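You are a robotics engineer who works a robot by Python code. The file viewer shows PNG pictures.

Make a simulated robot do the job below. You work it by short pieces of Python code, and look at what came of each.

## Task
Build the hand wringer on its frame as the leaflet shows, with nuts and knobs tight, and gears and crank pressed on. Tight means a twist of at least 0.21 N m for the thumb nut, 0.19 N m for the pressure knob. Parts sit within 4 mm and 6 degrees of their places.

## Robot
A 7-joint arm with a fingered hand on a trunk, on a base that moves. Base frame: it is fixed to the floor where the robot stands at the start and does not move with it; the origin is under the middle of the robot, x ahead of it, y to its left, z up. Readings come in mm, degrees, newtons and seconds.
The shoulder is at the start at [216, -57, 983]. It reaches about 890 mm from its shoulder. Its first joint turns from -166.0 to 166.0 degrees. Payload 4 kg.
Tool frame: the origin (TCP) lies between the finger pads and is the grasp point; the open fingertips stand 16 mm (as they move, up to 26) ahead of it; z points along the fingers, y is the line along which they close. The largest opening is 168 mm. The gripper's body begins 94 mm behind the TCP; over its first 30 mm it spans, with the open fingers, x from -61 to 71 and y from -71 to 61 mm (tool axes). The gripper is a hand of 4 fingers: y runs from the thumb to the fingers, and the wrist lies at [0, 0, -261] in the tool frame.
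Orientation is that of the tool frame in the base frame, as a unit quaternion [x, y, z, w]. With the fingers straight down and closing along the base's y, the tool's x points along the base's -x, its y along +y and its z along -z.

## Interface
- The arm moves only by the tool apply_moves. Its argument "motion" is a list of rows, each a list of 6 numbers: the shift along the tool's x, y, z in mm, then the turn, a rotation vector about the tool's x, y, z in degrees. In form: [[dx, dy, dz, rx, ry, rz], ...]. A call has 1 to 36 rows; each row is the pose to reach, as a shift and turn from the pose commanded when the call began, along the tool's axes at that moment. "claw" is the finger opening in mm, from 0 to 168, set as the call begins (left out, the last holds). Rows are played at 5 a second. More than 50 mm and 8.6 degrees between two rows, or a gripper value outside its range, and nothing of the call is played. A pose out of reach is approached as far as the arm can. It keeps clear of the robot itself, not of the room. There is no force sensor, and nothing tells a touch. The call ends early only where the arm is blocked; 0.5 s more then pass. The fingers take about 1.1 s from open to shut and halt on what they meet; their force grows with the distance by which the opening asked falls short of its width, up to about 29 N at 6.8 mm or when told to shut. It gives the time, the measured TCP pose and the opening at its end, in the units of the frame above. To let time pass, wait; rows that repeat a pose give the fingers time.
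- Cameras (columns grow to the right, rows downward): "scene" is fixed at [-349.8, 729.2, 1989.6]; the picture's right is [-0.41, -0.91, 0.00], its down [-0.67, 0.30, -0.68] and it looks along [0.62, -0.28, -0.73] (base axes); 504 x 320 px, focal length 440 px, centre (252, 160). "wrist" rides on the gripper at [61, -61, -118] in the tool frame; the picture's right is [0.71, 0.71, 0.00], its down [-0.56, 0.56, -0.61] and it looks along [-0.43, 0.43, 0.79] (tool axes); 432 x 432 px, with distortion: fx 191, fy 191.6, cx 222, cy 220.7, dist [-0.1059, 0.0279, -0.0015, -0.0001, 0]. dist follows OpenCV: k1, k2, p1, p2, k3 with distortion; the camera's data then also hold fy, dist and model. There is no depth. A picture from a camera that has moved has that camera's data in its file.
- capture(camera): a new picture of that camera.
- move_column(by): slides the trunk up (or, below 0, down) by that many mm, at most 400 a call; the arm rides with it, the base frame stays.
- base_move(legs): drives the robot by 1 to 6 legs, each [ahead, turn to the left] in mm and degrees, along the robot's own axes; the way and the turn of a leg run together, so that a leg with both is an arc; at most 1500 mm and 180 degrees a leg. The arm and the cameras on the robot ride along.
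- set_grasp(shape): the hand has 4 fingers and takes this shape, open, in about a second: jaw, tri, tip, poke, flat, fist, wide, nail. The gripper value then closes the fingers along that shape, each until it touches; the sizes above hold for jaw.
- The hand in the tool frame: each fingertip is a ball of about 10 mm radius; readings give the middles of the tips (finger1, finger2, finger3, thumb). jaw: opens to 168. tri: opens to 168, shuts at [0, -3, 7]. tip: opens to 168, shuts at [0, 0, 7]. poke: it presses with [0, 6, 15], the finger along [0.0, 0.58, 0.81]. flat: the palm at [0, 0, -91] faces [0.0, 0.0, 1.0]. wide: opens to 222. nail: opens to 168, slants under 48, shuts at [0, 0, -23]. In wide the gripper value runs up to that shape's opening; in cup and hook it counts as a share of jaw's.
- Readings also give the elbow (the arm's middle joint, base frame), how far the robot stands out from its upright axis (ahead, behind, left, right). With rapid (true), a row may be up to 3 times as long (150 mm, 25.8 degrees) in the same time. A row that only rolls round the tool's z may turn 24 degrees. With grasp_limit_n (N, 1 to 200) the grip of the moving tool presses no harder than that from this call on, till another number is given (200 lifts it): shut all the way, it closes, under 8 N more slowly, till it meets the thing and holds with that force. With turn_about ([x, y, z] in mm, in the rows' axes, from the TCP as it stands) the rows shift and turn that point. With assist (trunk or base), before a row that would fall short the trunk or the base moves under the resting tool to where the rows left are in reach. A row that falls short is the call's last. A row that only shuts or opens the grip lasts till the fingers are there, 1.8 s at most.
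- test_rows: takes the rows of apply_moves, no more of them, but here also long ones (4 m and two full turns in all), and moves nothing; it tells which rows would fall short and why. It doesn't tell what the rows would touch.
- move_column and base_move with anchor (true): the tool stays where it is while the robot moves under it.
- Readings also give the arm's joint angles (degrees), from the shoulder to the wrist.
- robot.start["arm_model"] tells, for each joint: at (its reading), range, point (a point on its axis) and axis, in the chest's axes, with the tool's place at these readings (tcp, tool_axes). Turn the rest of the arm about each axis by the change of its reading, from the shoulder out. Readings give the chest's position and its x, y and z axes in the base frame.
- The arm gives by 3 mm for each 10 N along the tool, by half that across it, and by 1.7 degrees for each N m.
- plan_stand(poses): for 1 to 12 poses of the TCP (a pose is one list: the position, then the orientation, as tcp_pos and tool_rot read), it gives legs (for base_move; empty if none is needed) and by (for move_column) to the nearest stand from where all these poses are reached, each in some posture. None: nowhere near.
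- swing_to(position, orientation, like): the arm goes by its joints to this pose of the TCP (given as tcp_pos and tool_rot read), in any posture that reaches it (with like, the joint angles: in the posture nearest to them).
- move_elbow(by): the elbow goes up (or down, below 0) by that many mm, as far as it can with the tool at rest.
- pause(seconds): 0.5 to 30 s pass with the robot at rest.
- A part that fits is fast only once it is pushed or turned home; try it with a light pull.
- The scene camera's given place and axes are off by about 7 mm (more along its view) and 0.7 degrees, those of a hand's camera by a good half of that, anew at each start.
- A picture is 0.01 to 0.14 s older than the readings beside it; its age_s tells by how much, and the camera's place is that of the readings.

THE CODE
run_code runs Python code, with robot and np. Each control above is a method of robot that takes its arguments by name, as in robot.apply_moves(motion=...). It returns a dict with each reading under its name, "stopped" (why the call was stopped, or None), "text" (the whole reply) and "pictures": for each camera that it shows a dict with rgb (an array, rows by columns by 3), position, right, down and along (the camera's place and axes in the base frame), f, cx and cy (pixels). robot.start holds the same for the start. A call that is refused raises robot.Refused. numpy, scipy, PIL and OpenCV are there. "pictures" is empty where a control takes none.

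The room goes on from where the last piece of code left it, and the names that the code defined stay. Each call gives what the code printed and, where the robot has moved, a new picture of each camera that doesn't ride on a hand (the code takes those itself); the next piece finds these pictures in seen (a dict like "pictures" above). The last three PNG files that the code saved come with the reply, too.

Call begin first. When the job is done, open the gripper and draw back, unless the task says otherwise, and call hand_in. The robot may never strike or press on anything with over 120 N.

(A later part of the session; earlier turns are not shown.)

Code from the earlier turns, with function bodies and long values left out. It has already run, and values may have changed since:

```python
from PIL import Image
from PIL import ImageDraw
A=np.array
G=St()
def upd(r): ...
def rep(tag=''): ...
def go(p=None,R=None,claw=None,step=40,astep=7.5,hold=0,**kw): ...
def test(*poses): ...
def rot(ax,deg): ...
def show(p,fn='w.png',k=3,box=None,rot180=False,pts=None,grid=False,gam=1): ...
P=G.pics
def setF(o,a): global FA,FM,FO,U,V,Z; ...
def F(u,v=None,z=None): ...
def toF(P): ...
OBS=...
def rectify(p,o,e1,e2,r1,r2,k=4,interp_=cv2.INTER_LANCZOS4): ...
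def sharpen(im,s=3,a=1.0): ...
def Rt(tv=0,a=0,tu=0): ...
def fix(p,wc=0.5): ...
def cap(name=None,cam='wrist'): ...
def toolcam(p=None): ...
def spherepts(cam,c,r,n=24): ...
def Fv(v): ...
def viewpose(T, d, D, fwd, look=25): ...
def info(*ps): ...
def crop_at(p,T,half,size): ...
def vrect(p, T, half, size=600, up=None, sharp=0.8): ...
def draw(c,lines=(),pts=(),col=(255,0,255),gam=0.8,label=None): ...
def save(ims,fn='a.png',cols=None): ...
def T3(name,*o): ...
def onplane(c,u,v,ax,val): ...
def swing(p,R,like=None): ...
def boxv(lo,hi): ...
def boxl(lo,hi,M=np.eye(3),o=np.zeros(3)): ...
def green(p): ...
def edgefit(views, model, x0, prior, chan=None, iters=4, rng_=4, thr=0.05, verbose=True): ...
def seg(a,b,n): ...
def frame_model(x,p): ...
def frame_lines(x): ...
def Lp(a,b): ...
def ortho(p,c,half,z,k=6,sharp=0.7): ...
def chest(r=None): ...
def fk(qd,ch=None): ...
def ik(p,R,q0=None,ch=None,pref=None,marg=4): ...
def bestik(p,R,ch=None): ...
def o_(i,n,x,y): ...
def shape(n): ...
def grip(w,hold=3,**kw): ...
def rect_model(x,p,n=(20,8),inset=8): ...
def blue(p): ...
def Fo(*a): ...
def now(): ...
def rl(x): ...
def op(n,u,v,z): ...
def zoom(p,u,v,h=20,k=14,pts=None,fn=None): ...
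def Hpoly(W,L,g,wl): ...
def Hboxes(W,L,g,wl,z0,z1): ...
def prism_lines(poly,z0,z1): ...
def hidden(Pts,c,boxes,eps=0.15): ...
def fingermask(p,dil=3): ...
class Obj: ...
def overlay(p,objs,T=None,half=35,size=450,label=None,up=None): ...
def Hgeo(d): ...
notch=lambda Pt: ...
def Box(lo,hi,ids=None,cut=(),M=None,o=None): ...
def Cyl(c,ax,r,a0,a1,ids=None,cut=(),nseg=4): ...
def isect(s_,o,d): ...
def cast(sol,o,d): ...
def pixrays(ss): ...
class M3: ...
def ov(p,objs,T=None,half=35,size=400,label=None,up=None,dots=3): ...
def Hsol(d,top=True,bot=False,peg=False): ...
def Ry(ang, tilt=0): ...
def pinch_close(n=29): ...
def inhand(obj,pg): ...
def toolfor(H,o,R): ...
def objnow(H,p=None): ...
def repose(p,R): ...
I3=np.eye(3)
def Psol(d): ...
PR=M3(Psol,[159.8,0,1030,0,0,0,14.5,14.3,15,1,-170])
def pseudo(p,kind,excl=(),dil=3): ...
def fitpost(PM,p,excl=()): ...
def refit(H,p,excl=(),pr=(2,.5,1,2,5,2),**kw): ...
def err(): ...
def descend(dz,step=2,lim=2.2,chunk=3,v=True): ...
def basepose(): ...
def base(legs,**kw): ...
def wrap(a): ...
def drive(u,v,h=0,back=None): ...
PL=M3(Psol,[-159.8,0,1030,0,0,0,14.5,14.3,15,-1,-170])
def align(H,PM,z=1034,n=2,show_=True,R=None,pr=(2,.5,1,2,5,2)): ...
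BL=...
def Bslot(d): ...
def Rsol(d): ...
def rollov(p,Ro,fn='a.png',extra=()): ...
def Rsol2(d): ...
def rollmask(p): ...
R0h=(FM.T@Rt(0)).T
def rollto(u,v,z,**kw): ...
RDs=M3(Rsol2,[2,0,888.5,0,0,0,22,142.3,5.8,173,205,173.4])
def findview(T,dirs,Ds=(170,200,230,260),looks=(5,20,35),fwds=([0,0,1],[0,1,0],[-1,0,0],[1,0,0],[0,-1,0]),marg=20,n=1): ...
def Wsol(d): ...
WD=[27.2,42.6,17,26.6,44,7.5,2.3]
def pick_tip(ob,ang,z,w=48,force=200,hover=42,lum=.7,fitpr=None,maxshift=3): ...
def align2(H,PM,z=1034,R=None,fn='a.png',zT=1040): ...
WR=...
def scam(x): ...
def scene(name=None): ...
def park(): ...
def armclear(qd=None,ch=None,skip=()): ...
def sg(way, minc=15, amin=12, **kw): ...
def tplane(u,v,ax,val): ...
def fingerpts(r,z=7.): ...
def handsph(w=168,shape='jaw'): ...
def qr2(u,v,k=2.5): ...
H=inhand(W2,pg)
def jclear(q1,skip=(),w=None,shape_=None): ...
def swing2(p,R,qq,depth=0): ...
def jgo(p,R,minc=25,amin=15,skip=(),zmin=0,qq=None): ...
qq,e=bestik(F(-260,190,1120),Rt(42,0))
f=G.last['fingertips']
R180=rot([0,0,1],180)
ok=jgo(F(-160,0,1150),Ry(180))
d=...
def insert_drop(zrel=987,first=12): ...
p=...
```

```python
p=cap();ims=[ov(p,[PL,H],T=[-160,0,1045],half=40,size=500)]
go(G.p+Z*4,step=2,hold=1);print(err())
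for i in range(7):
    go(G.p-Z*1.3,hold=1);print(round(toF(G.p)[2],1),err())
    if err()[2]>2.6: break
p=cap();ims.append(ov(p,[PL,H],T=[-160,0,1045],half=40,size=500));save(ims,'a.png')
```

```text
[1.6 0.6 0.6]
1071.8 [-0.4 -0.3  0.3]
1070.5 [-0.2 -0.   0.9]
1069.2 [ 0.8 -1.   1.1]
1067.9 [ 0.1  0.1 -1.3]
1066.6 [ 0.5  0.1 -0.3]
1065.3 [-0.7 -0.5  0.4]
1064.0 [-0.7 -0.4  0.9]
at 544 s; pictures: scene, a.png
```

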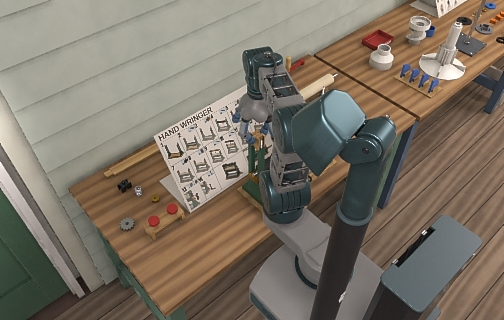

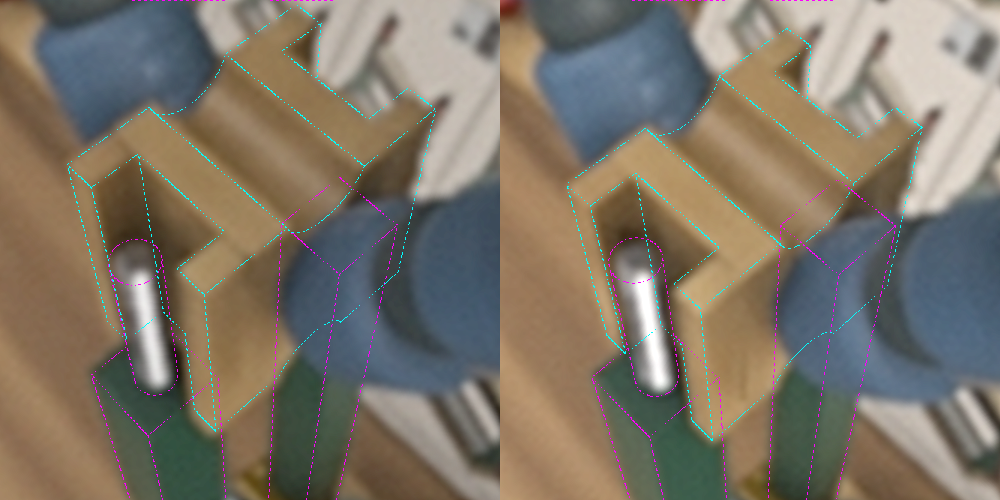

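```python
def descend(dz,step=2,lim=2.8,chunk=3,v=True):
    done=0;o=[]
    while done<dz-1e-6:
        d=min(chunk,dz-done);go(G.p-Z*d,step=step,hold=1);done+=d;e=err();o.append((round(toF(G.p)[2],1),round(e[2],1)))
        if e[2]>lim:
            if v: print('contact',A(o).tolist(),e)
            return False
    if v: print('free',A(o).tolist())
    return True
if insert_drop(first=6):
    shape('jaw');grip(168)
    if jgo(F(-290,0,1100),Rt(0,-75)) and sg([(F(-285,0,960),Rt(0,-75))]):
        p=cap('lb');WL=M3(Wsol,[-159.8,0,889,0,0,0,*WD])
        save([ov(p,[WL,BL],T=[-173,0,900],half=45,size=550),draw(vrect(p,[-173,0,900],45,550))],'a.png')
```

```text
free [[1061.0, -0.1], [1058.0, 0.7]]
free [[1038.0, 1.6], [1018.0, 0.1], [998.0, 1.1], [987.0, 0.5]]
JGO BLOCKED (np.float64(24.6), 'studL') (139, 'postL') 1100 [ -4.2  -0.  -23.3 119.    0.   84.3  34.5]
at 556 s; pictures: scene
```

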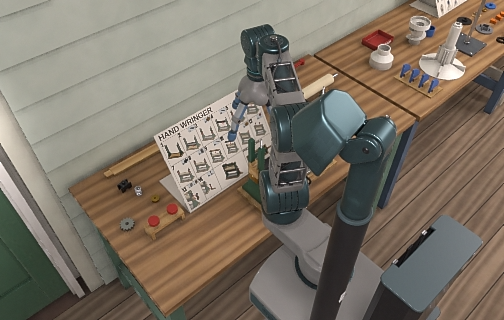

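```python
if jgo(F(-290,0,1130),Rt(0,-75)) and sg([(F(-285,0,960),Rt(0,-75))]):
    p=cap('lb');WL=M3(Wsol,[-159.8,0,889,0,0,0,*WD])
    save([ov(p,[WL,BL],T=[-173,0,900],half=45,size=500),draw(vrect(p,[-173,0,900],45,500))],'a.png')
    if jgo(F(-470,100,960),Rt(0,0)) and sg([(F(-480,190,900),Rt(0,0))]):
        p=cap('l1');save([ortho(p,(-480,250),(150,170),755,3)],'b.png')
```

```text
jgo [-290.    0. 1130.] J [ -4.8  -0.3 -22.7 112.4   4.5  90.5  31.1] err [-0.2 -0.1  0.1] (np.float64(47.7), 'studL') (139, 'postL') None
jgo [-470.  100.  960.] J [-22.   -1.9  14.3 107.9   0.1  58.  -21.3] err [-0.2  1.2 -0.1] (np.float64(27.9), 'postL') (142, 'studL') None
at 563 s; pictures: scene, a.png, b.png
```

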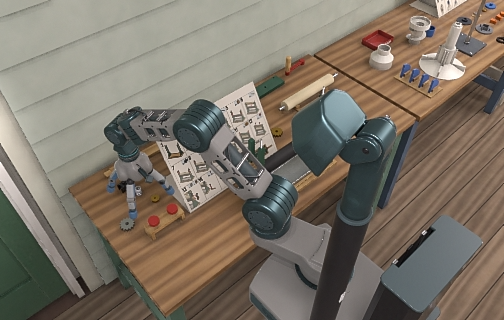

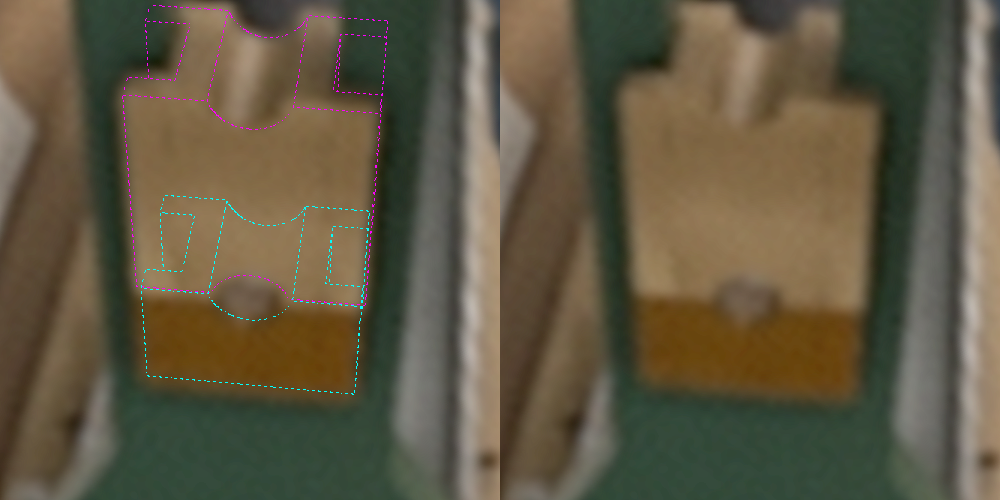

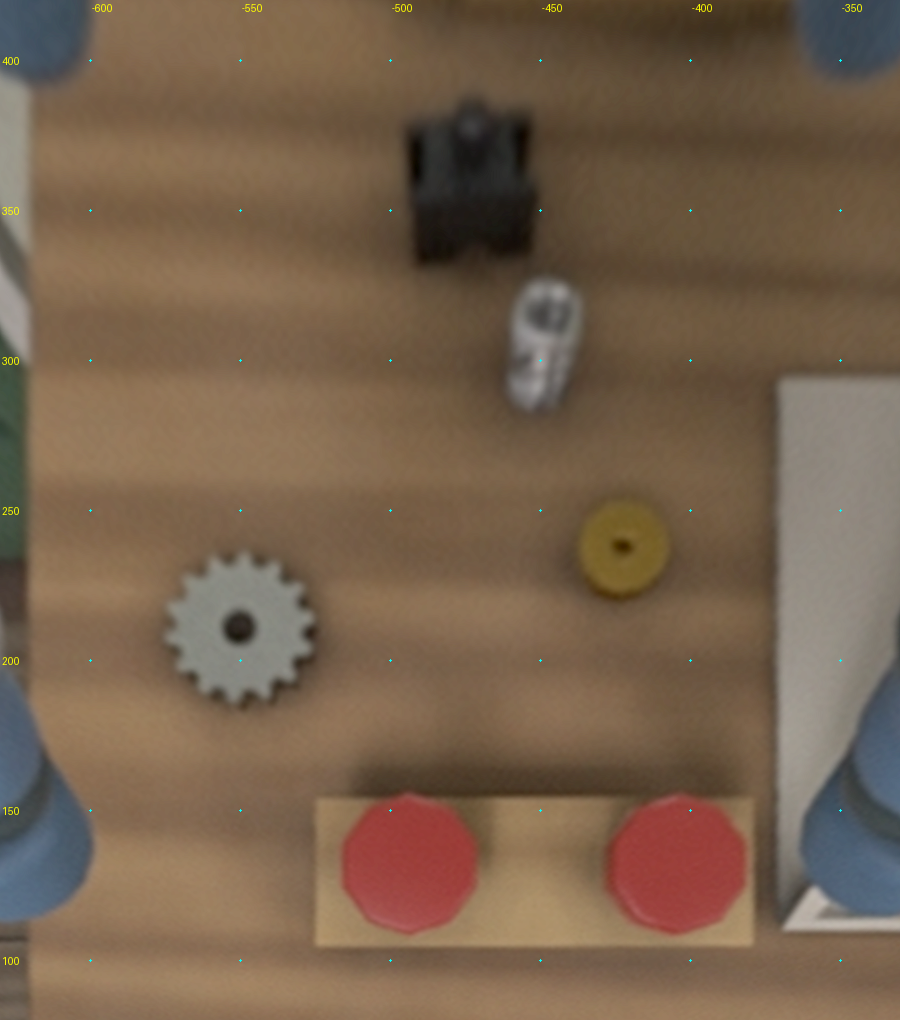

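```python
OBS['knobs']=([-520,105,740],[-385,155,805])
def park():
    (u,v),h=basepose();T=F(u,v,0)+Fv(rot([0,0,1],h)@A([0,390,1190]));R=rot([0,0,1],h)@Rt(12,0)
    return jgo(T,R,minc=30)
sg([(F(-470,100,1050),Rt(5,0))])
if park():
    drive(135,-445,0);print(toF(G.last['chest position']))
    if jgo(F(384,200,1000),Rt(10)) and sg([(F(384.5,267.5,900),Rt(0))]):
        grip(95);go(F(384.5,267.5,825),step=20,hold=1);p=cap('q14');rep()
        RC=M3(Rsol2,[384.5,267.5,773.5,0,0,0,22,142.3,5.8,173,189,173.4])
        save(rollov(P['tr1'],RC)+rollov(p,RC),'a.png',3)
```

```text
jgo [-261.8  -51.8 1190. ] J [  0.8  -1.7 -42.1 112.8   1.3  97.1 -45.3] err [1.1 0.3 0.4] (np.float64(95.0), 'leaf') (137, 'postL') None
[[0.0, 89.5], [-396.6, 0.0], [0.0, -89.5]]
base (array([ 129.2, -455.5]), -3.860000000000001) None clock: 576.6
[ 130.9 -456.3 1098. ]
jgo [ 384.  200. 1000.] J [ 20.6   1.8  28.5  79.4  -9.2  62.7 -62.5] err [-1.1  0.4 -0.3] (np.float64(52.0), 'studR') (131, 'postR') None
 t=584.0 tcp [ 904.8 -103.7  825.5] err [-0.9 -1.5  0.5] rerr [-0.1  0.1  0.2] w 94.5 stop None J [ 17.5  -0.6  72.   37.    0.3  71.1 -66. ]
at 584 s; pictures: scene, a.png
```

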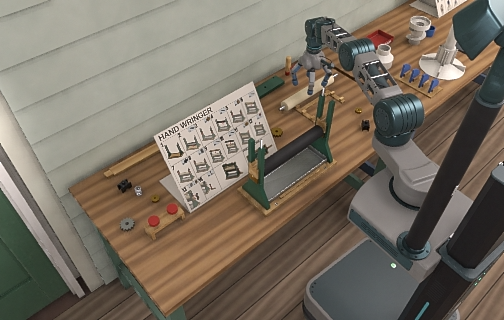

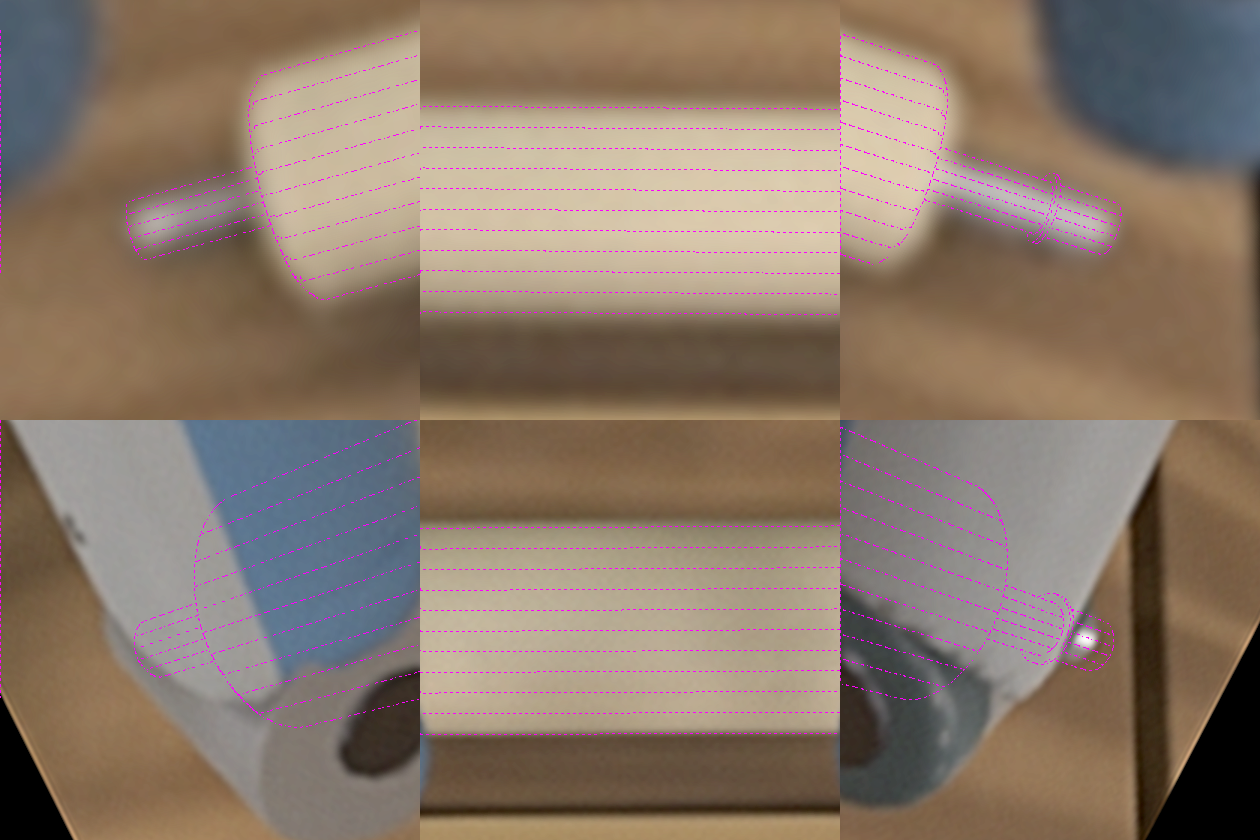

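```python
go(F(384.5,267.8,795),step=10,claw=92);go(F(384.5,267.8,777),step=6,hold=2);now()
grip(0,hold=5);now();pg=cap('q15')
go(F(384.5,267.8,800),step=5);go(F(384.5,240,870),step=15,hold=1);now();p=cap('q16')
H=M3(Rsol2,[*(R0h@A([0.3,-0.3,-4])),0,0,0,22,142.3,5.8,173,188,173.4],R0h,'T')
d=dict(p);d['mask']=rollmask(p)
H.fit([d],[3,3,3,.3,.3,1,1,3,0,0,0,3],iters=(1,0,0),lum=1,ss=3,pad=4)
print('in roller axes',R0h.T@H.x[:3],R0h.T@H.x[3:6])
save(rollov(p,H),'a.png',3)
```

```text
F [384.6 268.1 777.7] cmd [384.5 267.8 777. ] w 91.8 tips [[55.0, 0.0, 6.8], [0.4, 55.0, 6.0], [-54.8, -0.1, 7.2], [-0.1, -54.3, 6.4]]
F [384.9 268.8 776.5] cmd [384.5 267.8 777. ] w 66.3 tips [[38.8, -0.3, 6.0], [0.0, 41.9, 6.2], [-42.3, -0.2, 6.4], [-0.8, -39.6, 5.0]]
F [384.6 240.6 869. ] cmd [384.5 240.  870. ] w 65.7 tips [[38.8, -0.3, 6.0], [0.0, 41.9, 6.2], [-42.3, -0.2, 6.4], [-0.8, -39.6, 5.0]]
x [-0.52, -0.43, 5.29, -0.01, 0.02, 0.06, 22.39, 142.74, 5.8, 173.0, 188.0, 173.13] sd [0.24, 0.24, 0.32, 0.22, 0.22, 0.07, 0.12, 0.38, 0.51] res [19.7]
in roller axes [ 0.7  0.1 -5.3] [-0.   0.  -0.1]
at 592 s; pictures: scene, a.png
```

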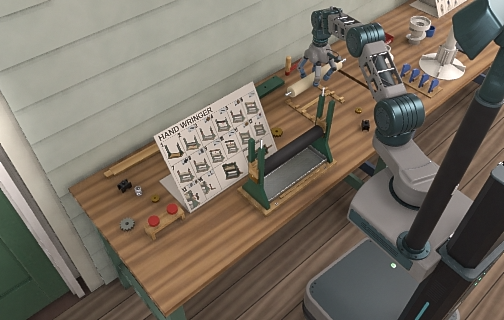

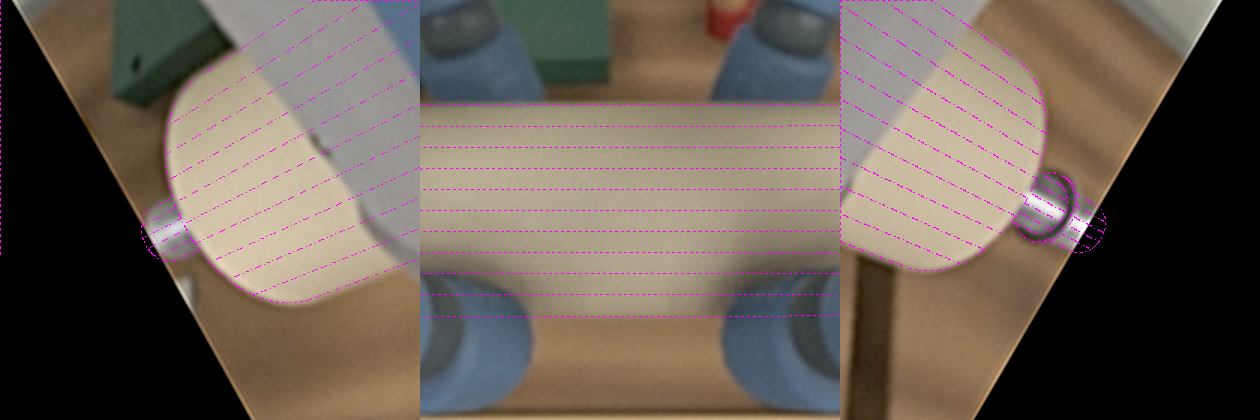

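```python
H.x[3:6]=0;H.x[:3]=R0h@A([0.5,0.2,-4.8])
ws=[toolfor(H,w_,I3) for w_ in([380,80,960],[370,20,1112],[2,0,1112],[2,0,940])];t=test(*ws);print(t[:30]);assert 'every row' in t
rollto(380,80,960,step=25);rollto(370,20,1112,step=25);rollto(2,0,1112,step=25,hold=1);rep();print(armclear())
for z in(1060,1020,975,950):
    rollto(2.3,0.5,z,step=12,hold=1);print(z,err(),G.last['grip_width'])
p=cap('q17');save(rollov(p,H,extra=[WR,WL]),'a.png',3)
```

```text
every row is in reach
fingerti
 t=600.3 tcp [ 535.4  184.  1119.4] err [-1.  -0.1  2.6] rerr [-0.2  0.1  0.2] w 65.3 stop None J [-16.1 -10.6 -15.8 109.1   2.1  86.7 -24.1]
(141, 'postR')
1060 [-0.2 -0.1  1.6] 65.4
1020 [ 0.  -0.2  0.5] 65.3
975 [ 1.1 -0.1  0.7] 65.3
950 [-0.5 -0.2  1.2] 65.3
at 606 s; pictures: scene, a.png
```

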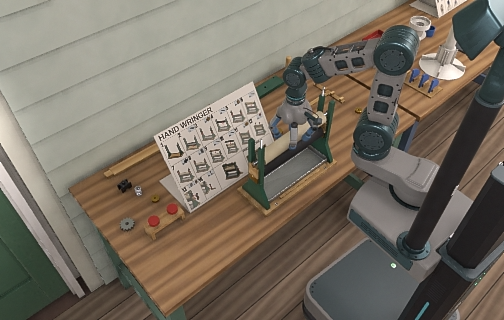

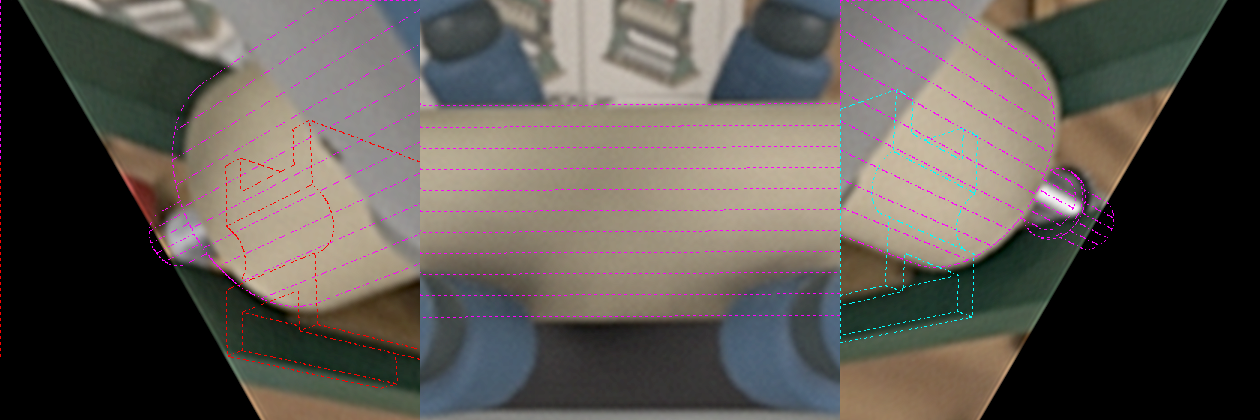

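```python
rollto(2.0,0.5,945,step=4,hold=1)
descend(16,step=2,chunk=2,lim=2.8);now()
grip(100,hold=5);go(G.p+Z*60,step=15);grip(168)
OBS['rollerC']=([-175,-23,910],[192,23,958])
sg([(F(0,0,1130),Rt(0))])
if jgo(F(300,0,1120),Rt(0,70)) and sg([(F(285,0,965),Rt(0,70))]):
    p=cap('q18');RCs=M3(Rsol2,[2,0,934.5,0,0,0,22,142.3,5.8,173,188,173.4])
    save([ov(p,[RCs,WR,RDs],T=[178,0,912],half=45,size=550),draw(vrect(p,[178,0,912],45,550))],'a.png');print(toF(p['position']))
```

```text
contact [[947.8, 3.2]] [-1.  -0.5  3.2]
F [  0.5  -0.2 951. ] cmd [  1.5   0.3 947.8] w 65.3 tips [[38.8, -0.3, 6.0], [0.4, 40.6, 6.7], [-41.3, -0.1, 5.6], [-0.8, -39.6, 5.0]]
jgo [ 300.   -0. 1120.] J [  20.6   -1.   -12.7  106.2   -4.    86.7 -134.1] err [ 0.3 -0.4 -1. ] (np.float64(42.5), 'studR') (131, 'postR') None
NOT MOVED [(np.float64(9.0), 'rollerC')] every row is in reach
fingertips at the last pose, as now bent (base frame): [[551.0, -150.0, 958.0], [558.0, -18.0, 959.0], [690.0, -23.0, 959.0], [683.0, -155.0, 958.0]]
at 618 s; pictures: scene
```

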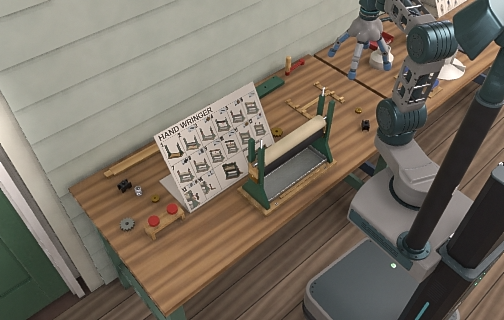

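```python
RCs=M3(Rsol2,[2,0,934.5,0,0,0,22,142.3,5.8,173,188,173.4])
if sg([(F(300,0,975),Rt(0,80))]):
    p=cap('q18')
    save([ov(p,[RCs,WR,RDs],T=[178,0,912],half=45,size=550),draw(vrect(p,[178,0,912],45,550))],'a.png');print(toF(p['position']))
if sg([(F(300,0,1120),Rt(0,60))]) and jgo(F(0,-40,1130),Rt(0,0)) and sg([(F(0,-110,1000),Rt(25,0))]):
    p=cap('q19');save([ov(p,[RCs,RDs],T=[k,0,915],half=50,size=550) for k in(-150,150)],'b.png');show(p,'c.png',k=2,rot180=True)
```

```text
[ 383.8  -13.  1090.6]
jgo [  -0.  -40. 1130.] J [-25.7  -2.3 -23.3 113.1  14.4  90.1 -34.9] err [ 0.6 -0.1 -0.7] (np.float64(40.8), 'studR') (130, 'postR') None
NOT MOVED [(np.float64(58.5), 'rollerC')] would fall short: row 1 (row 1: joint 4 at its end (1 is at the shoulder); short by 49.0 mm and 8.0 degrees; another posture of the arm reaches the last pose; with assist the robot looks for a place from which the rows are in reach)
fingertips at the last pose, as now bent (base frame): [[357.0, 199.0, 966.0], [471.0, 234.0, 1022.0], [511.0, 108.0, 1023.0], [397.0, 73.0, 966.0]]
at 623 s; pictures: scene, a.png
```

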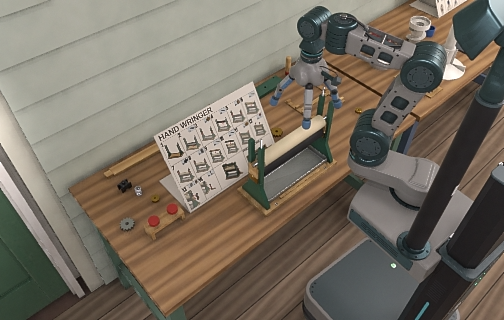

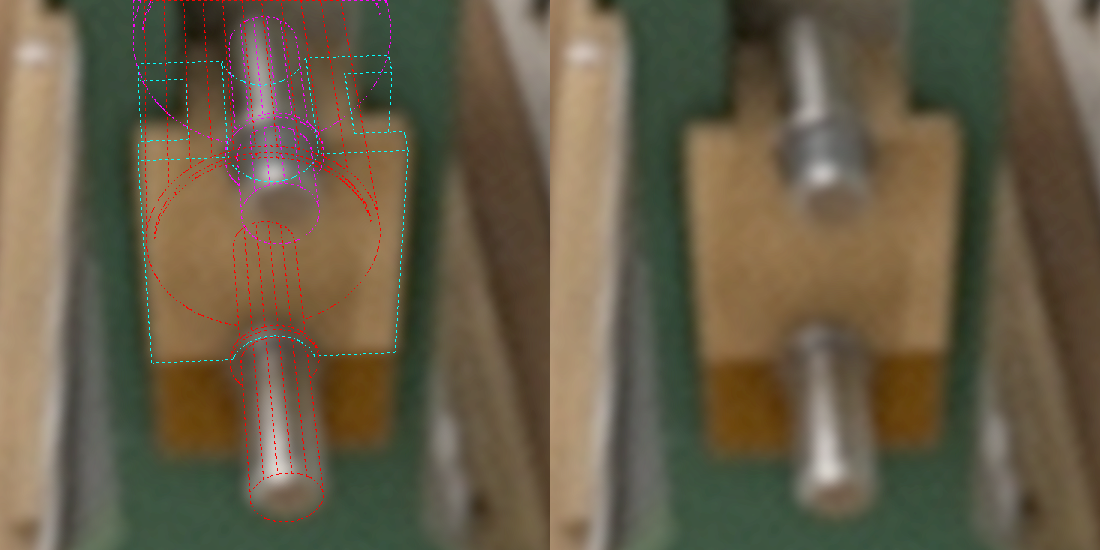

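```python
ims=[]
for uu in(-70,70):
    if sg([(F(uu*.6,-90,1090),Rt(0,0)),(F(uu,-110,1000),Rt(0,0))]):
        p=cap('q19_%d'%uu);T=[np.sign(uu)*135,0,915];ims+=[ov(p,[RCs,RDs],T=T,half=50,size=450),draw(vrect(p,T,50,450))]
save(ims,'a.png',2)
```

```text
NOT MOVED [(np.float64(12.5), 'postL')] every row is in reach
fingertips at the last pose, as now bent (base frame): [[327.0, 264.0, 993.0], [454.0, 302.0, 994.0], [494.0, 176.0, 994.0], [367.0, 138.0, 993.0]]
NOT MOVED [(np.float64(12.5), 'postR')] every row is in reach
fingertips at the last pose, as now bent (base frame): [[369.0, 130.0, 993.0], [495.0, 168.0, 994.0], [535.0, 42.0, 994.0], [409.0, 4.0, 993.0]]
Traceback (most recent call last):
  File "code101", line 6, in <module>
    save(ims,'a.png',2)
    ~~~~^^^^^^^^^^^^^^^
  File "code22", line 22, in save
    Image.fromarray(np.concatenate([np.concatenate(ims[i:i+cols],1) for i in range(0,len(ims),cols)],0)).save(fn)
                    ~~~~~~~~~~~~~~^^^^^^^^^^^^^^^^^^^^^^^^^^^^^^^^^^^^^^^^^^^^^^^^^^^^^^^^^^^^^^^^^^^^^
ValueError: need at least one array to concatenate
at 625 s; pictures: scene
```

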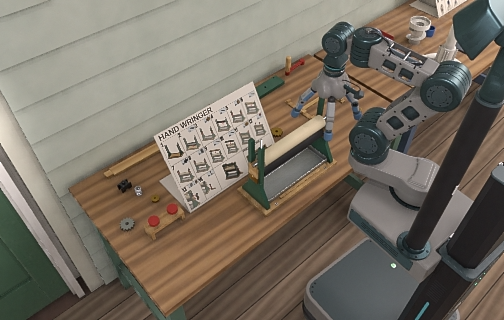

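```python
if sg([(F(0,-125,1090),Rt(0,0)),(F(0,-125,985),Rt(0,0))]):
    p=cap('q19');ims=[];rep()
    for T in([-130,0,915],[130,0,915]): ims+=[ov(p,[RCs,RDs],T=T,half=50,size=450),draw(vrect(p,T,50,450))]
    save(ims,'a.png',2)
```

```text
t=628.2 tcp [417.1 148.4 983.2] err [ 0.3 -0.1 -1.8] rerr [-0.1  0.  -0. ] w 167.3 stop None J [-69.8  70.8 -21.  141.1   0.2  60.  -49.9]
at 628 s; pictures: scene, a.png
```

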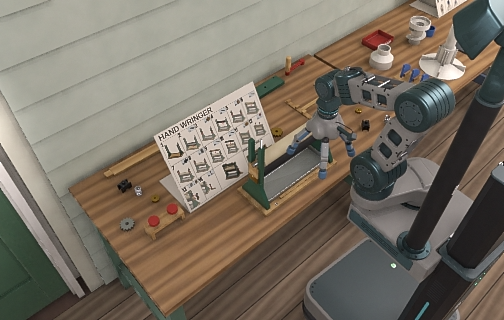

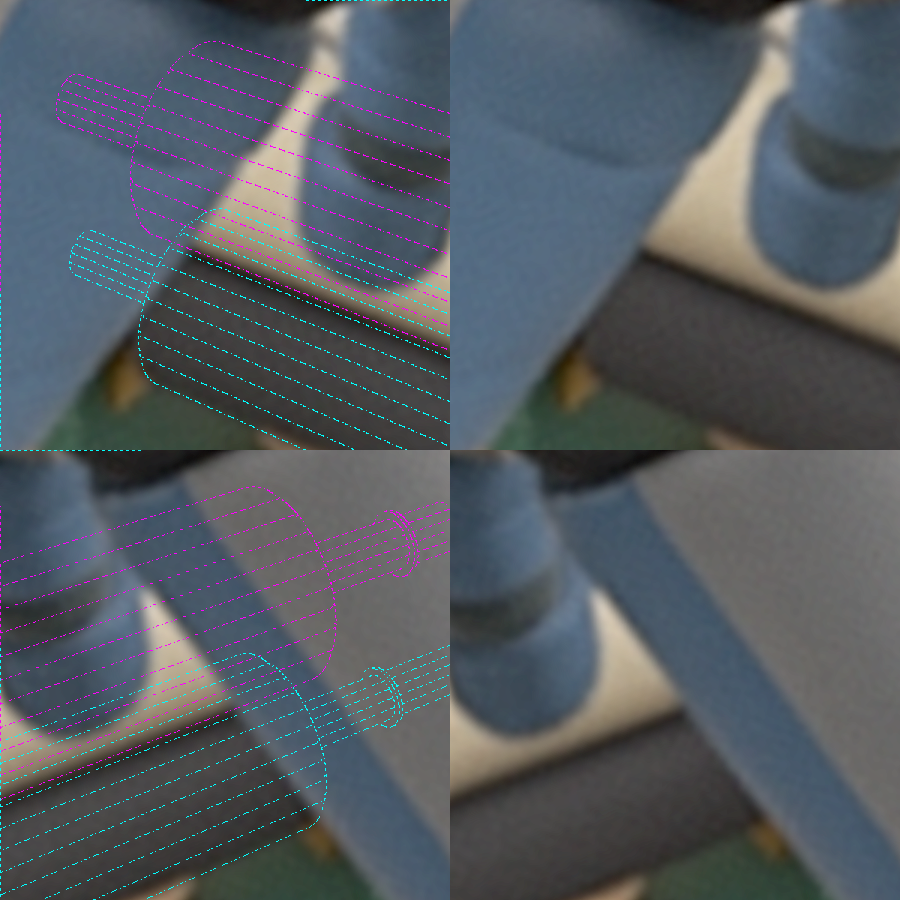

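```python
def Ksol(d): return Hsol(d,False,True,True)
K1=M3(Ksol,[421.5,-19,742,0,0,-48,27,42,17,26.6,23,7.5,2.3,6.3,14])
vs=[P[n] for n in('r2','r3','r4','g4')];P['g4']['sh']=1
K1.fit(vs,[5,5,.5,0,0,5,1,1,1,1,3,0,0,2,3],iters=(1.5,0,0),lum=1)
def Nsol(d): return [Cyl([0,0],2,d[0],0,d[1],ids=1,nseg=4,cut=[Cyl([0,0],2,d[2],-5,50,ids=20,nseg=1)])]
N1=M3(Nsol,[474,58,742,0,0,0,14.5,11,3.5]);N1.fit([P[n] for n in('r2','r3','r4','r5','w1')],[5,5,.5,0,0,0,2,3,1],iters=(1.5,0,0),lum=.5)
def Ssol(d): return [Cyl([0,0],2,d[0],0,d[1],ids=1,nseg=4,cut=[Cyl([0,0],2,d[2],-5,90,ids=20,nseg=1)])]
S1=M3(Ssol,[511,-58,742,0,0,0,10.5,32,7.5]);S1.fit([P[n] for n in('r1','r3','w1','g4','g1')],[5,5,.5,0,0,0,2,5,1],iters=(1.5,0,0),lum=.3)
save([ov(p,[K1],half=38,size=350) for p in vs[1:]]+[ov(P['r5'],[N1],half=30,size=350),ov(P['g1'],[S1],half=30,size=350),ov(P['w1'],[S1],half=30,size=350)],'a.png',3)
```

```text
x [421.08, -18.86, 741.3, 0.0, 0.0, -47.3, 25.66, 40.6, 16.44, 27.69, 23.93, 7.5, 2.3, 6.71, 15.29] sd [0.09, 0.07, 0.41, 0.21, 0.17, 0.22, 0.26, 0.28, 0.56, 0.16, 0.88] res [12.6, 11.1, 9.9, 11.7]
x [474.01, 59.37, 744.0, 0.0, 0.0, 0.0, 14.59, 9.18, 2.99] sd [0.07, 0.11, 0.31, 0.07, 0.36, 0.12] res [4.4, 3.6, 2.8, 2.6, 2.4]
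x [512.35, -57.28, 741.98, 0.0, 0.0, 0.0, 9.8, 28.78, 7.87] sd [0.05, 0.03, 0.27, 0.04, 0.27, 0.05] res [4.3, 4.7, 4.9, 5.5, 7.0]
at 628 s; pictures: a.png
```

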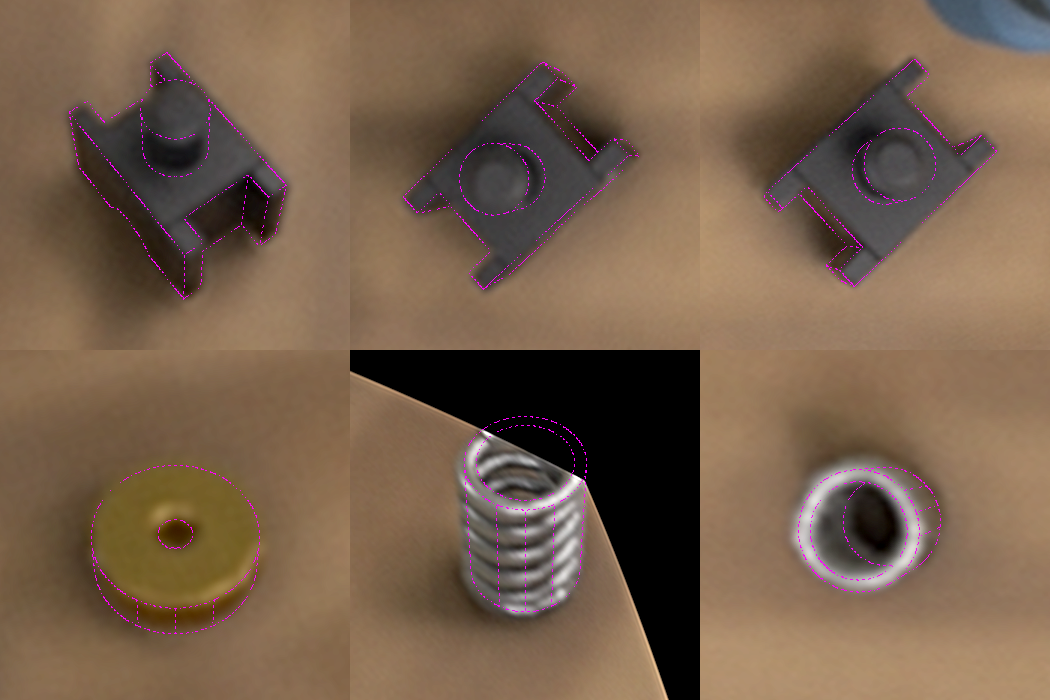

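```python
KD=[26.5,41.5,16.6,27.2,23.3,7.5,2.3,6.4,14];K1=M3(Ksol,[421.1,-18.9,742,0,0,-47.3,*KD])
sg([(F(0,-125,1120),Rt(0,0))])
if jgo(F(250,-60,1130),Rt(5,0)) and jgo(F(421,-19,900),Ry(132.7)):
    H=pick_tip(K1,132.7,764.5,lum=1)
    if H:
        f=G.last['fingertips'];H.x[1]=(f[1][1]+f[3][1])/2;H.x[2]+=.5;print(H.x[:3])
        H.fit([P['lift']],[3,.25,.25,1,5,1]+[0]*9,iters=(1.5,0,0),lum=1);save([ov(P['lift'],[H],size=500,T=toF(G.p)-[0,0,6])],'a.png')
```

```text
jgo [ 250.  -60. 1130.] J [ 33.6 -23.2 -29.6 117.6 -22.8  87.1 -36.1] err [ 0.3  0.4 -0.2] (np.float64(44.3), 'studR') (130, 'postR') None
jgo [421. -19. 900.] J [ 43.3 -14.5  12.6 124.8  -0.2  42.7 -74.8] err [ 0.6 -0.8  0.8] (np.float64(42.8), 'studR') (172, 'postR') None
x [421.63, -20.59, 742.0, 0.0, 0.0, -47.64, 26.5, 41.5, 16.6, 27.2, 23.3, 7.5, 2.3, 6.4, 14.0] sd [0.1, 0.11, 0.29] res [6.9]
F [421.3 -20.9 765. ] cmd [421.4 -19.7 764.5] w 47.4 tips [[123.9, 0.4, -12.4], [-0.5, 32.8, 6.1], [-123.9, -0.7, -12.5], [0.7, -33.8, 6.9]]
F [421.4 -20.9 764.5] cmd [421.4 -19.7 764.5] w 24.1 tips [[101.0, -0.5, 3.1], [-0.1, 20.9, 6.6], [-107.6, -0.3, 1.6], [0.1, -17.5, 4.4]]
F [422.1 -19.4 834.5] cmd [421.4 -19.7 834.5] w 24.4 tips [[97.7, 0.0, 4.3], [-0.1, 20.9, 6.6], [-109.1, 0.3, 0.4], [0.1, -17.5, 4.4]]
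[-0.4  1.7 23. ]
x [-1.38, 1.93, 23.12, -0.76, -0.76, -1.79, 26.5, 41.5, 16.6, 27.2, 23.3, 7.5, 2.3, 6.4, 14.0] sd [0.13, 0.12, 0.19, 0.32, 0.37, 0.2] res [7.8]
at 645 s; pictures: scene, b.png, a.png
```

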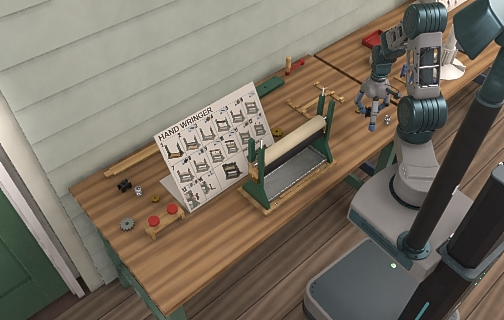

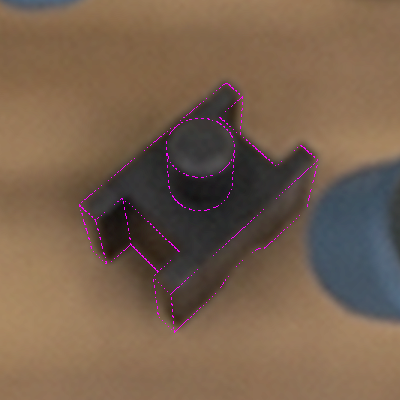

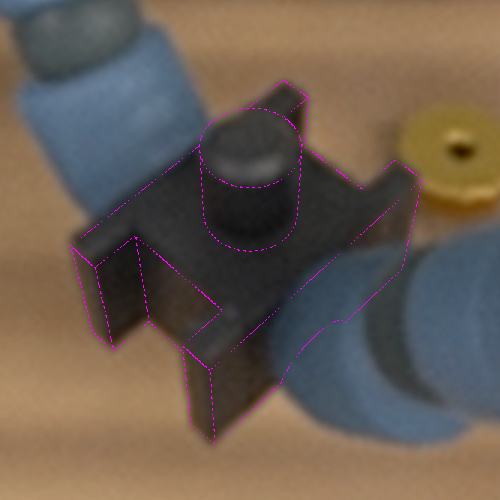

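```python
def wallfit(H,pos,lum=1,pr=(3,.25,.25,1,5,1),a=0):
    ok=jgo(F(*pos),Rt(42,a),minc=30)
    p=cap('wall');f=G.last['fingertips'];print('tips',f);H.x[1]=(f[1][1]+f[3][1])/2
    H.fit([p],list(pr)+[0]*(len(H.x)-6),iters=(1,0,0),lum=lum);save([ov(p,[H],size=400,T=toF(G.p+G.R[:,2]*6))],'b.png')
go(F(421,-19,950),step=25);wallfit(H,(380,120,1080))
def facing(H):
    # target rotation for the held block such that the tool's y ends along -U
    return I3 if toolfor(H,[0,0,0],I3)[1][:,1]@U<0 else R180
if jgo(F(160,0,1150),Ry(180)): d=align2(H,PR,1033,R=facing(H));print(d)
```

```text
jgo [ 380.  120. 1080.] J [ 42.3  -9.5  -9.8 125.5 -26.   26.  -61.8] err [-0.3 -0.5 -0.3] (np.float64(115.0), 'rollerC') (193, 'postR') None
tips [[97.5, 0.8, 4.5], [-0.1, 20.9, 6.6], [-109.1, 0.3, 0.4], [-0.2, -18.9, 6.1]]
x [-1.48, 1.72, 23.48, -1.42, -0.35, -1.34, 26.5, 41.5, 16.6, 27.2, 23.3, 7.5, 2.3, 6.4, 14.0] sd [0.08, 0.09, 0.13, 0.21, 0.22, 0.12] res [6.2]
jgo [ 160.   -0. 1150.] J [  1.2  -1.3 -19.1 105.7  -0.9  93.5 -92.6] err [ 0.8 -0.1 -0.5] (np.float64(49.6), 'studR') (131, 'postR') None
post [160.91, 0.32] [0.08, 0.1] obj [160.09, -0.56, 1046.98] [-0.2 -0.  -0. ]
post [160.44, 0.23] [0.07, 0.1] obj [159.49, -0.32, 1039.48] [-0.2 -0.  -0.1]
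post [160.47, 0.18] [0.06, 0.07] obj [159.22, -0.34, 1032.83] [-0.2 -0.  -0. ]
tips mid y 1.3 model 1.72
[1.  0.7]
at 657 s; pictures: scene, b.png, a.png
```

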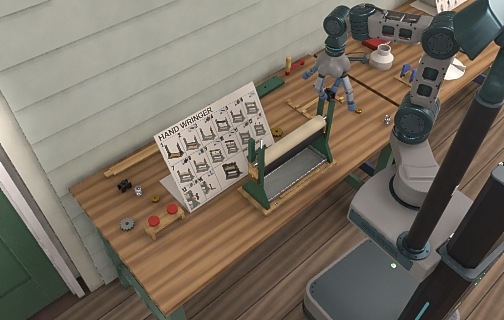

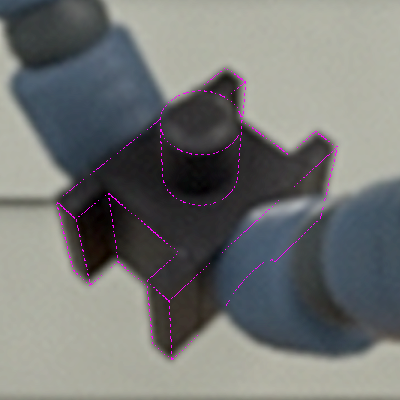

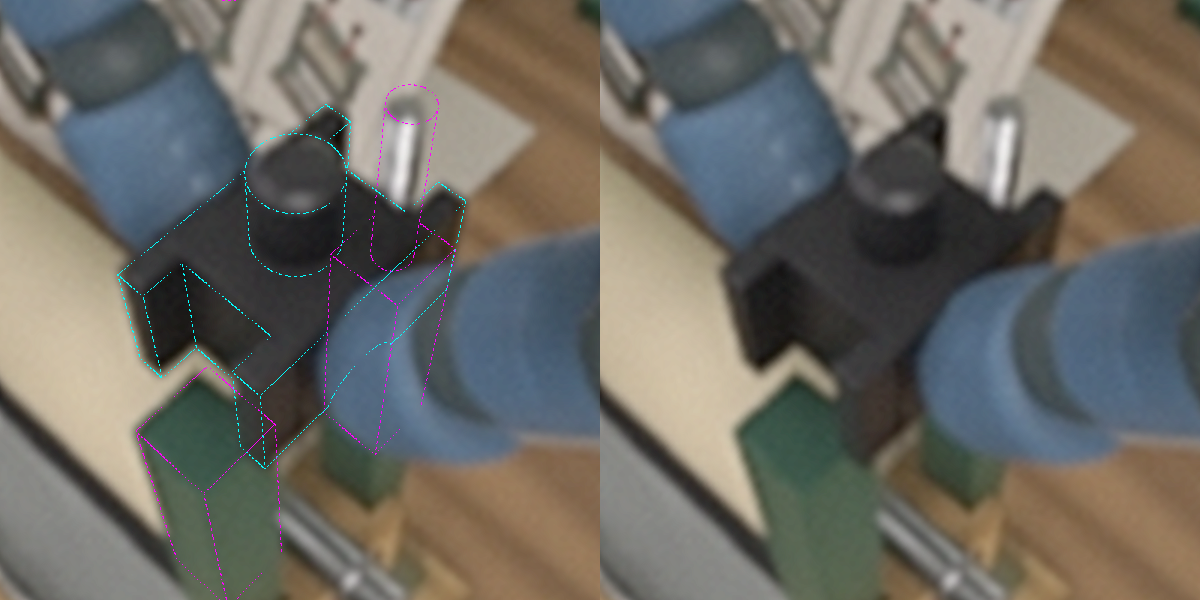

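```python
go(G.p+Fv([d[0]*.6,d[1]*.6,0]))
if insert_drop():
    KR=M3(Ksol,[159.8,0,936,0,0,0,*KD]);p=P['drop']
    save([ov(p,[KR],half=40,size=500)],'a.png')
```

```text
free [[1053.5, -1.1], [1050.5, -0.8], [1047.5, -0.3], [1044.5, 0.8]]
free [[1024.5, 2.3], [1004.5, -0.5], [987.0, 0.0]]
at 669 s; pictures: scene, a.png
```

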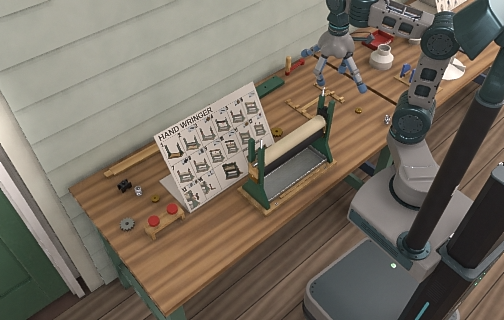

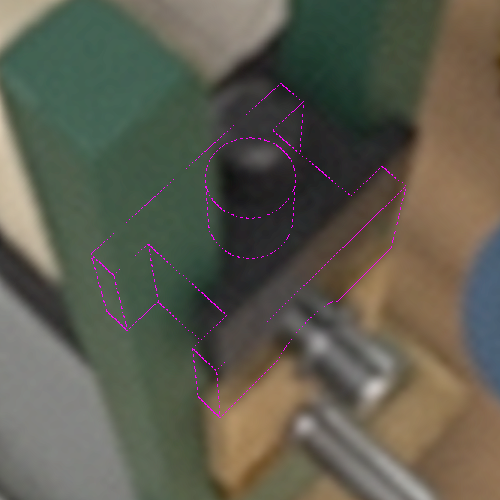

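```python
shape('jaw');grip(168)
if jgo(F(300,0,1130),Rt(0,80)) and sg([(F(300,0,990),Rt(0,80))]):
    p=cap('k2');ims=[ov(p,[KR],T=[170,0,945],half=45,size=500)]
    if sg([(F(300,0,1120),Rt(0,60))]) and jgo(F(120,-60,1125),Rt(0,0)) and sg([(F(140,-40,1080),Rt(0,0)),(F(145,-40,1050),Rt(0,0))],minc=10):
        p=cap('k3');ims+=[draw(vrect(p,[150,0,950],45,500))];print(toF(p['position']))
    save(ims,'a.png')
```

```text
jgo [ 300.   -0. 1130.] J [  30.4  -18.6  -11.7  103.4    1.3   88.4 -141.9] err [1.  0.2 0.8] (np.float64(53.3), 'studR') (165, 'postR') None
jgo [ 120.  -60. 1125.] J [ 19.8 -39.1 -25.9 116.  -21.   90.   -8.3] err [ 0.8 -0.2  1.1] (np.float64(45.5), 'studR') (143, 'postR') None
[ 146.2 -123.5 1166. ]
at 680 s; pictures: scene, a.png
```

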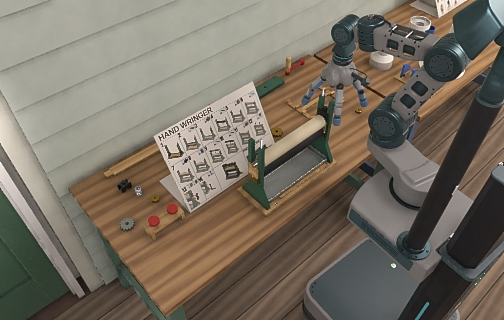

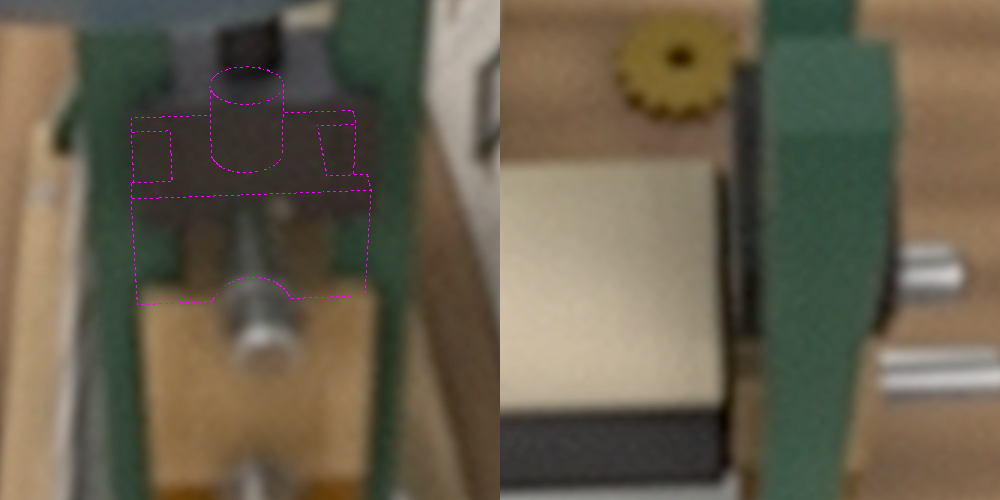

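```python
if sg([(F(140,-40,1120),Rt(0,0))],minc=10) and jgo(F(-130,-50,1130),Rt(0,0)) and sg([(F(-143,-40,1080),Rt(0,0)),(F(-145,-40,1050),Rt(0,0))],minc=10):
    p=cap('k4');print(toF(p['position']))
    def profile(p,sg_):
        im=rectify(p,F(0,-15,0),U,Z,(sg_*146-20,sg_*146+20),(880,975),8);im=Image.fromarray((255*(sharpen(im,8,.7)/255.)**.7).astype(np.uint8));d=ImageDraw.Draw(im)
        for u in range(sg_*146-20,sg_*146+20):
            x=(u-(sg_*146-20))*8;d.line([x,0,x,12 if u%5==0 else 5],fill='red')
            if u%10==0: d.text((x-8,14),str(u),fill='red')
        return A(im)
    save([profile(P['k4'],-1),profile(P['k3'],1)],'a.png')
```

```text
jgo [-130.  -50. 1130.] J [-39.9  -2.2 -11.6 103.3   1.9  88.4  -8.4] err [-0.7  0.7 -0.7] (np.float64(41.7), 'studR') (131, 'postR') None
[-144.1 -124.1 1164.8]
at 684 s; pictures: scene, a.png
```

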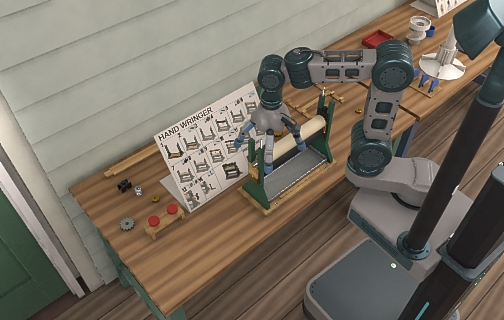

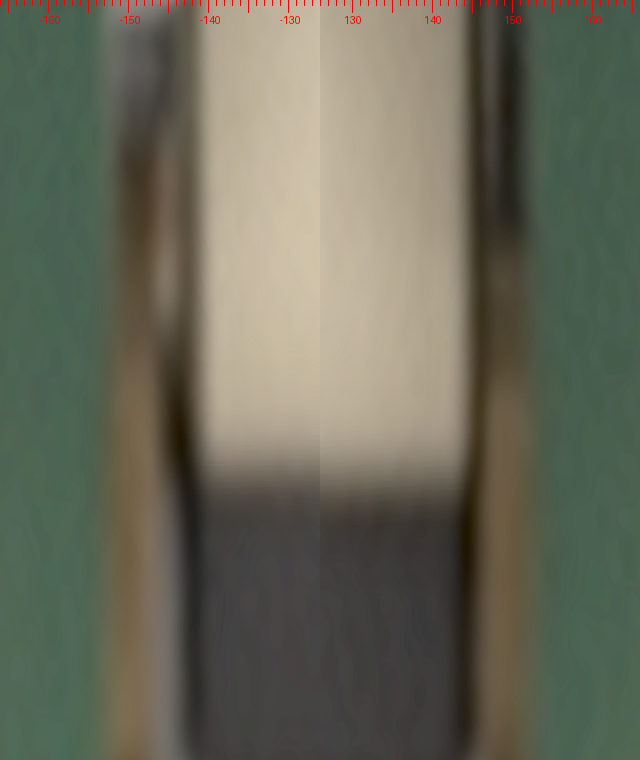

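```python
if sg([(F(-140,-40,1120),Rt(0,0))],minc=10) and jgo(F(0,0,1125),Rt(0,0)):
    go(F(0,0.3,1000),step=25,claw=95);go(F(0,0.3,945),step=10,hold=2);pa=cap('sh0');now()
    grip(0,hold=5,grasp_limit_n=14);now();pb=cap('sh1')
    go(G.p-U*2.0,step=1,hold=3);now();pc=cap('sh2')
    grip(95,hold=4,grasp_limit_n=200);go(G.p+Z*60,step=15);grip(168)
    if sg([(F(0,-20,1120),Rt(0,0)),(F(140,-40,1125),Rt(0,0)),(F(145,-40,1050),Rt(0,0))],minc=10):
        p=cap('k5');save([profile(P['k3'],1),profile(p,1)],'a.png');save([draw(vrect(p,[150,0,950],45,500))],'b.png')
```

```text
jgo [   0.    0. 1125.] J [-22.    0.4 -15.5 107.8  -2.3  87.7 -24.8] err [ 0.4 -0.7 -0.7] (np.float64(65.0), 'studL') (148, 'rollerC') None
F [  0.4   0.8 945.1] cmd [  0.    0.3 945. ] w 94.6 tips [[55.8, -0.5, 7.1], [-0.3, 56.5, 6.7], [-56.7, -0.3, 6.5], [-0.1, -56.8, 6.2]]
F [ -0.8   1.4 944.7] cmd [  0.    0.3 945. ] w 65.5 tips [[40.8, 0.5, 6.1], [0.3, 41.6, 7.2], [-41.5, -0.4, 5.5], [-0.1, -41.5, 6.7]]
F [ -1.2   1.2 944.8] cmd [ -2.    0.3 945. ] w 65.5 tips [[40.8, 0.5, 6.1], [0.3, 41.6, 7.2], [-41.5, -0.4, 5.5], [-0.1, -41.5, 6.7]]
at 702 s; pictures: scene, a.png, b.png
```

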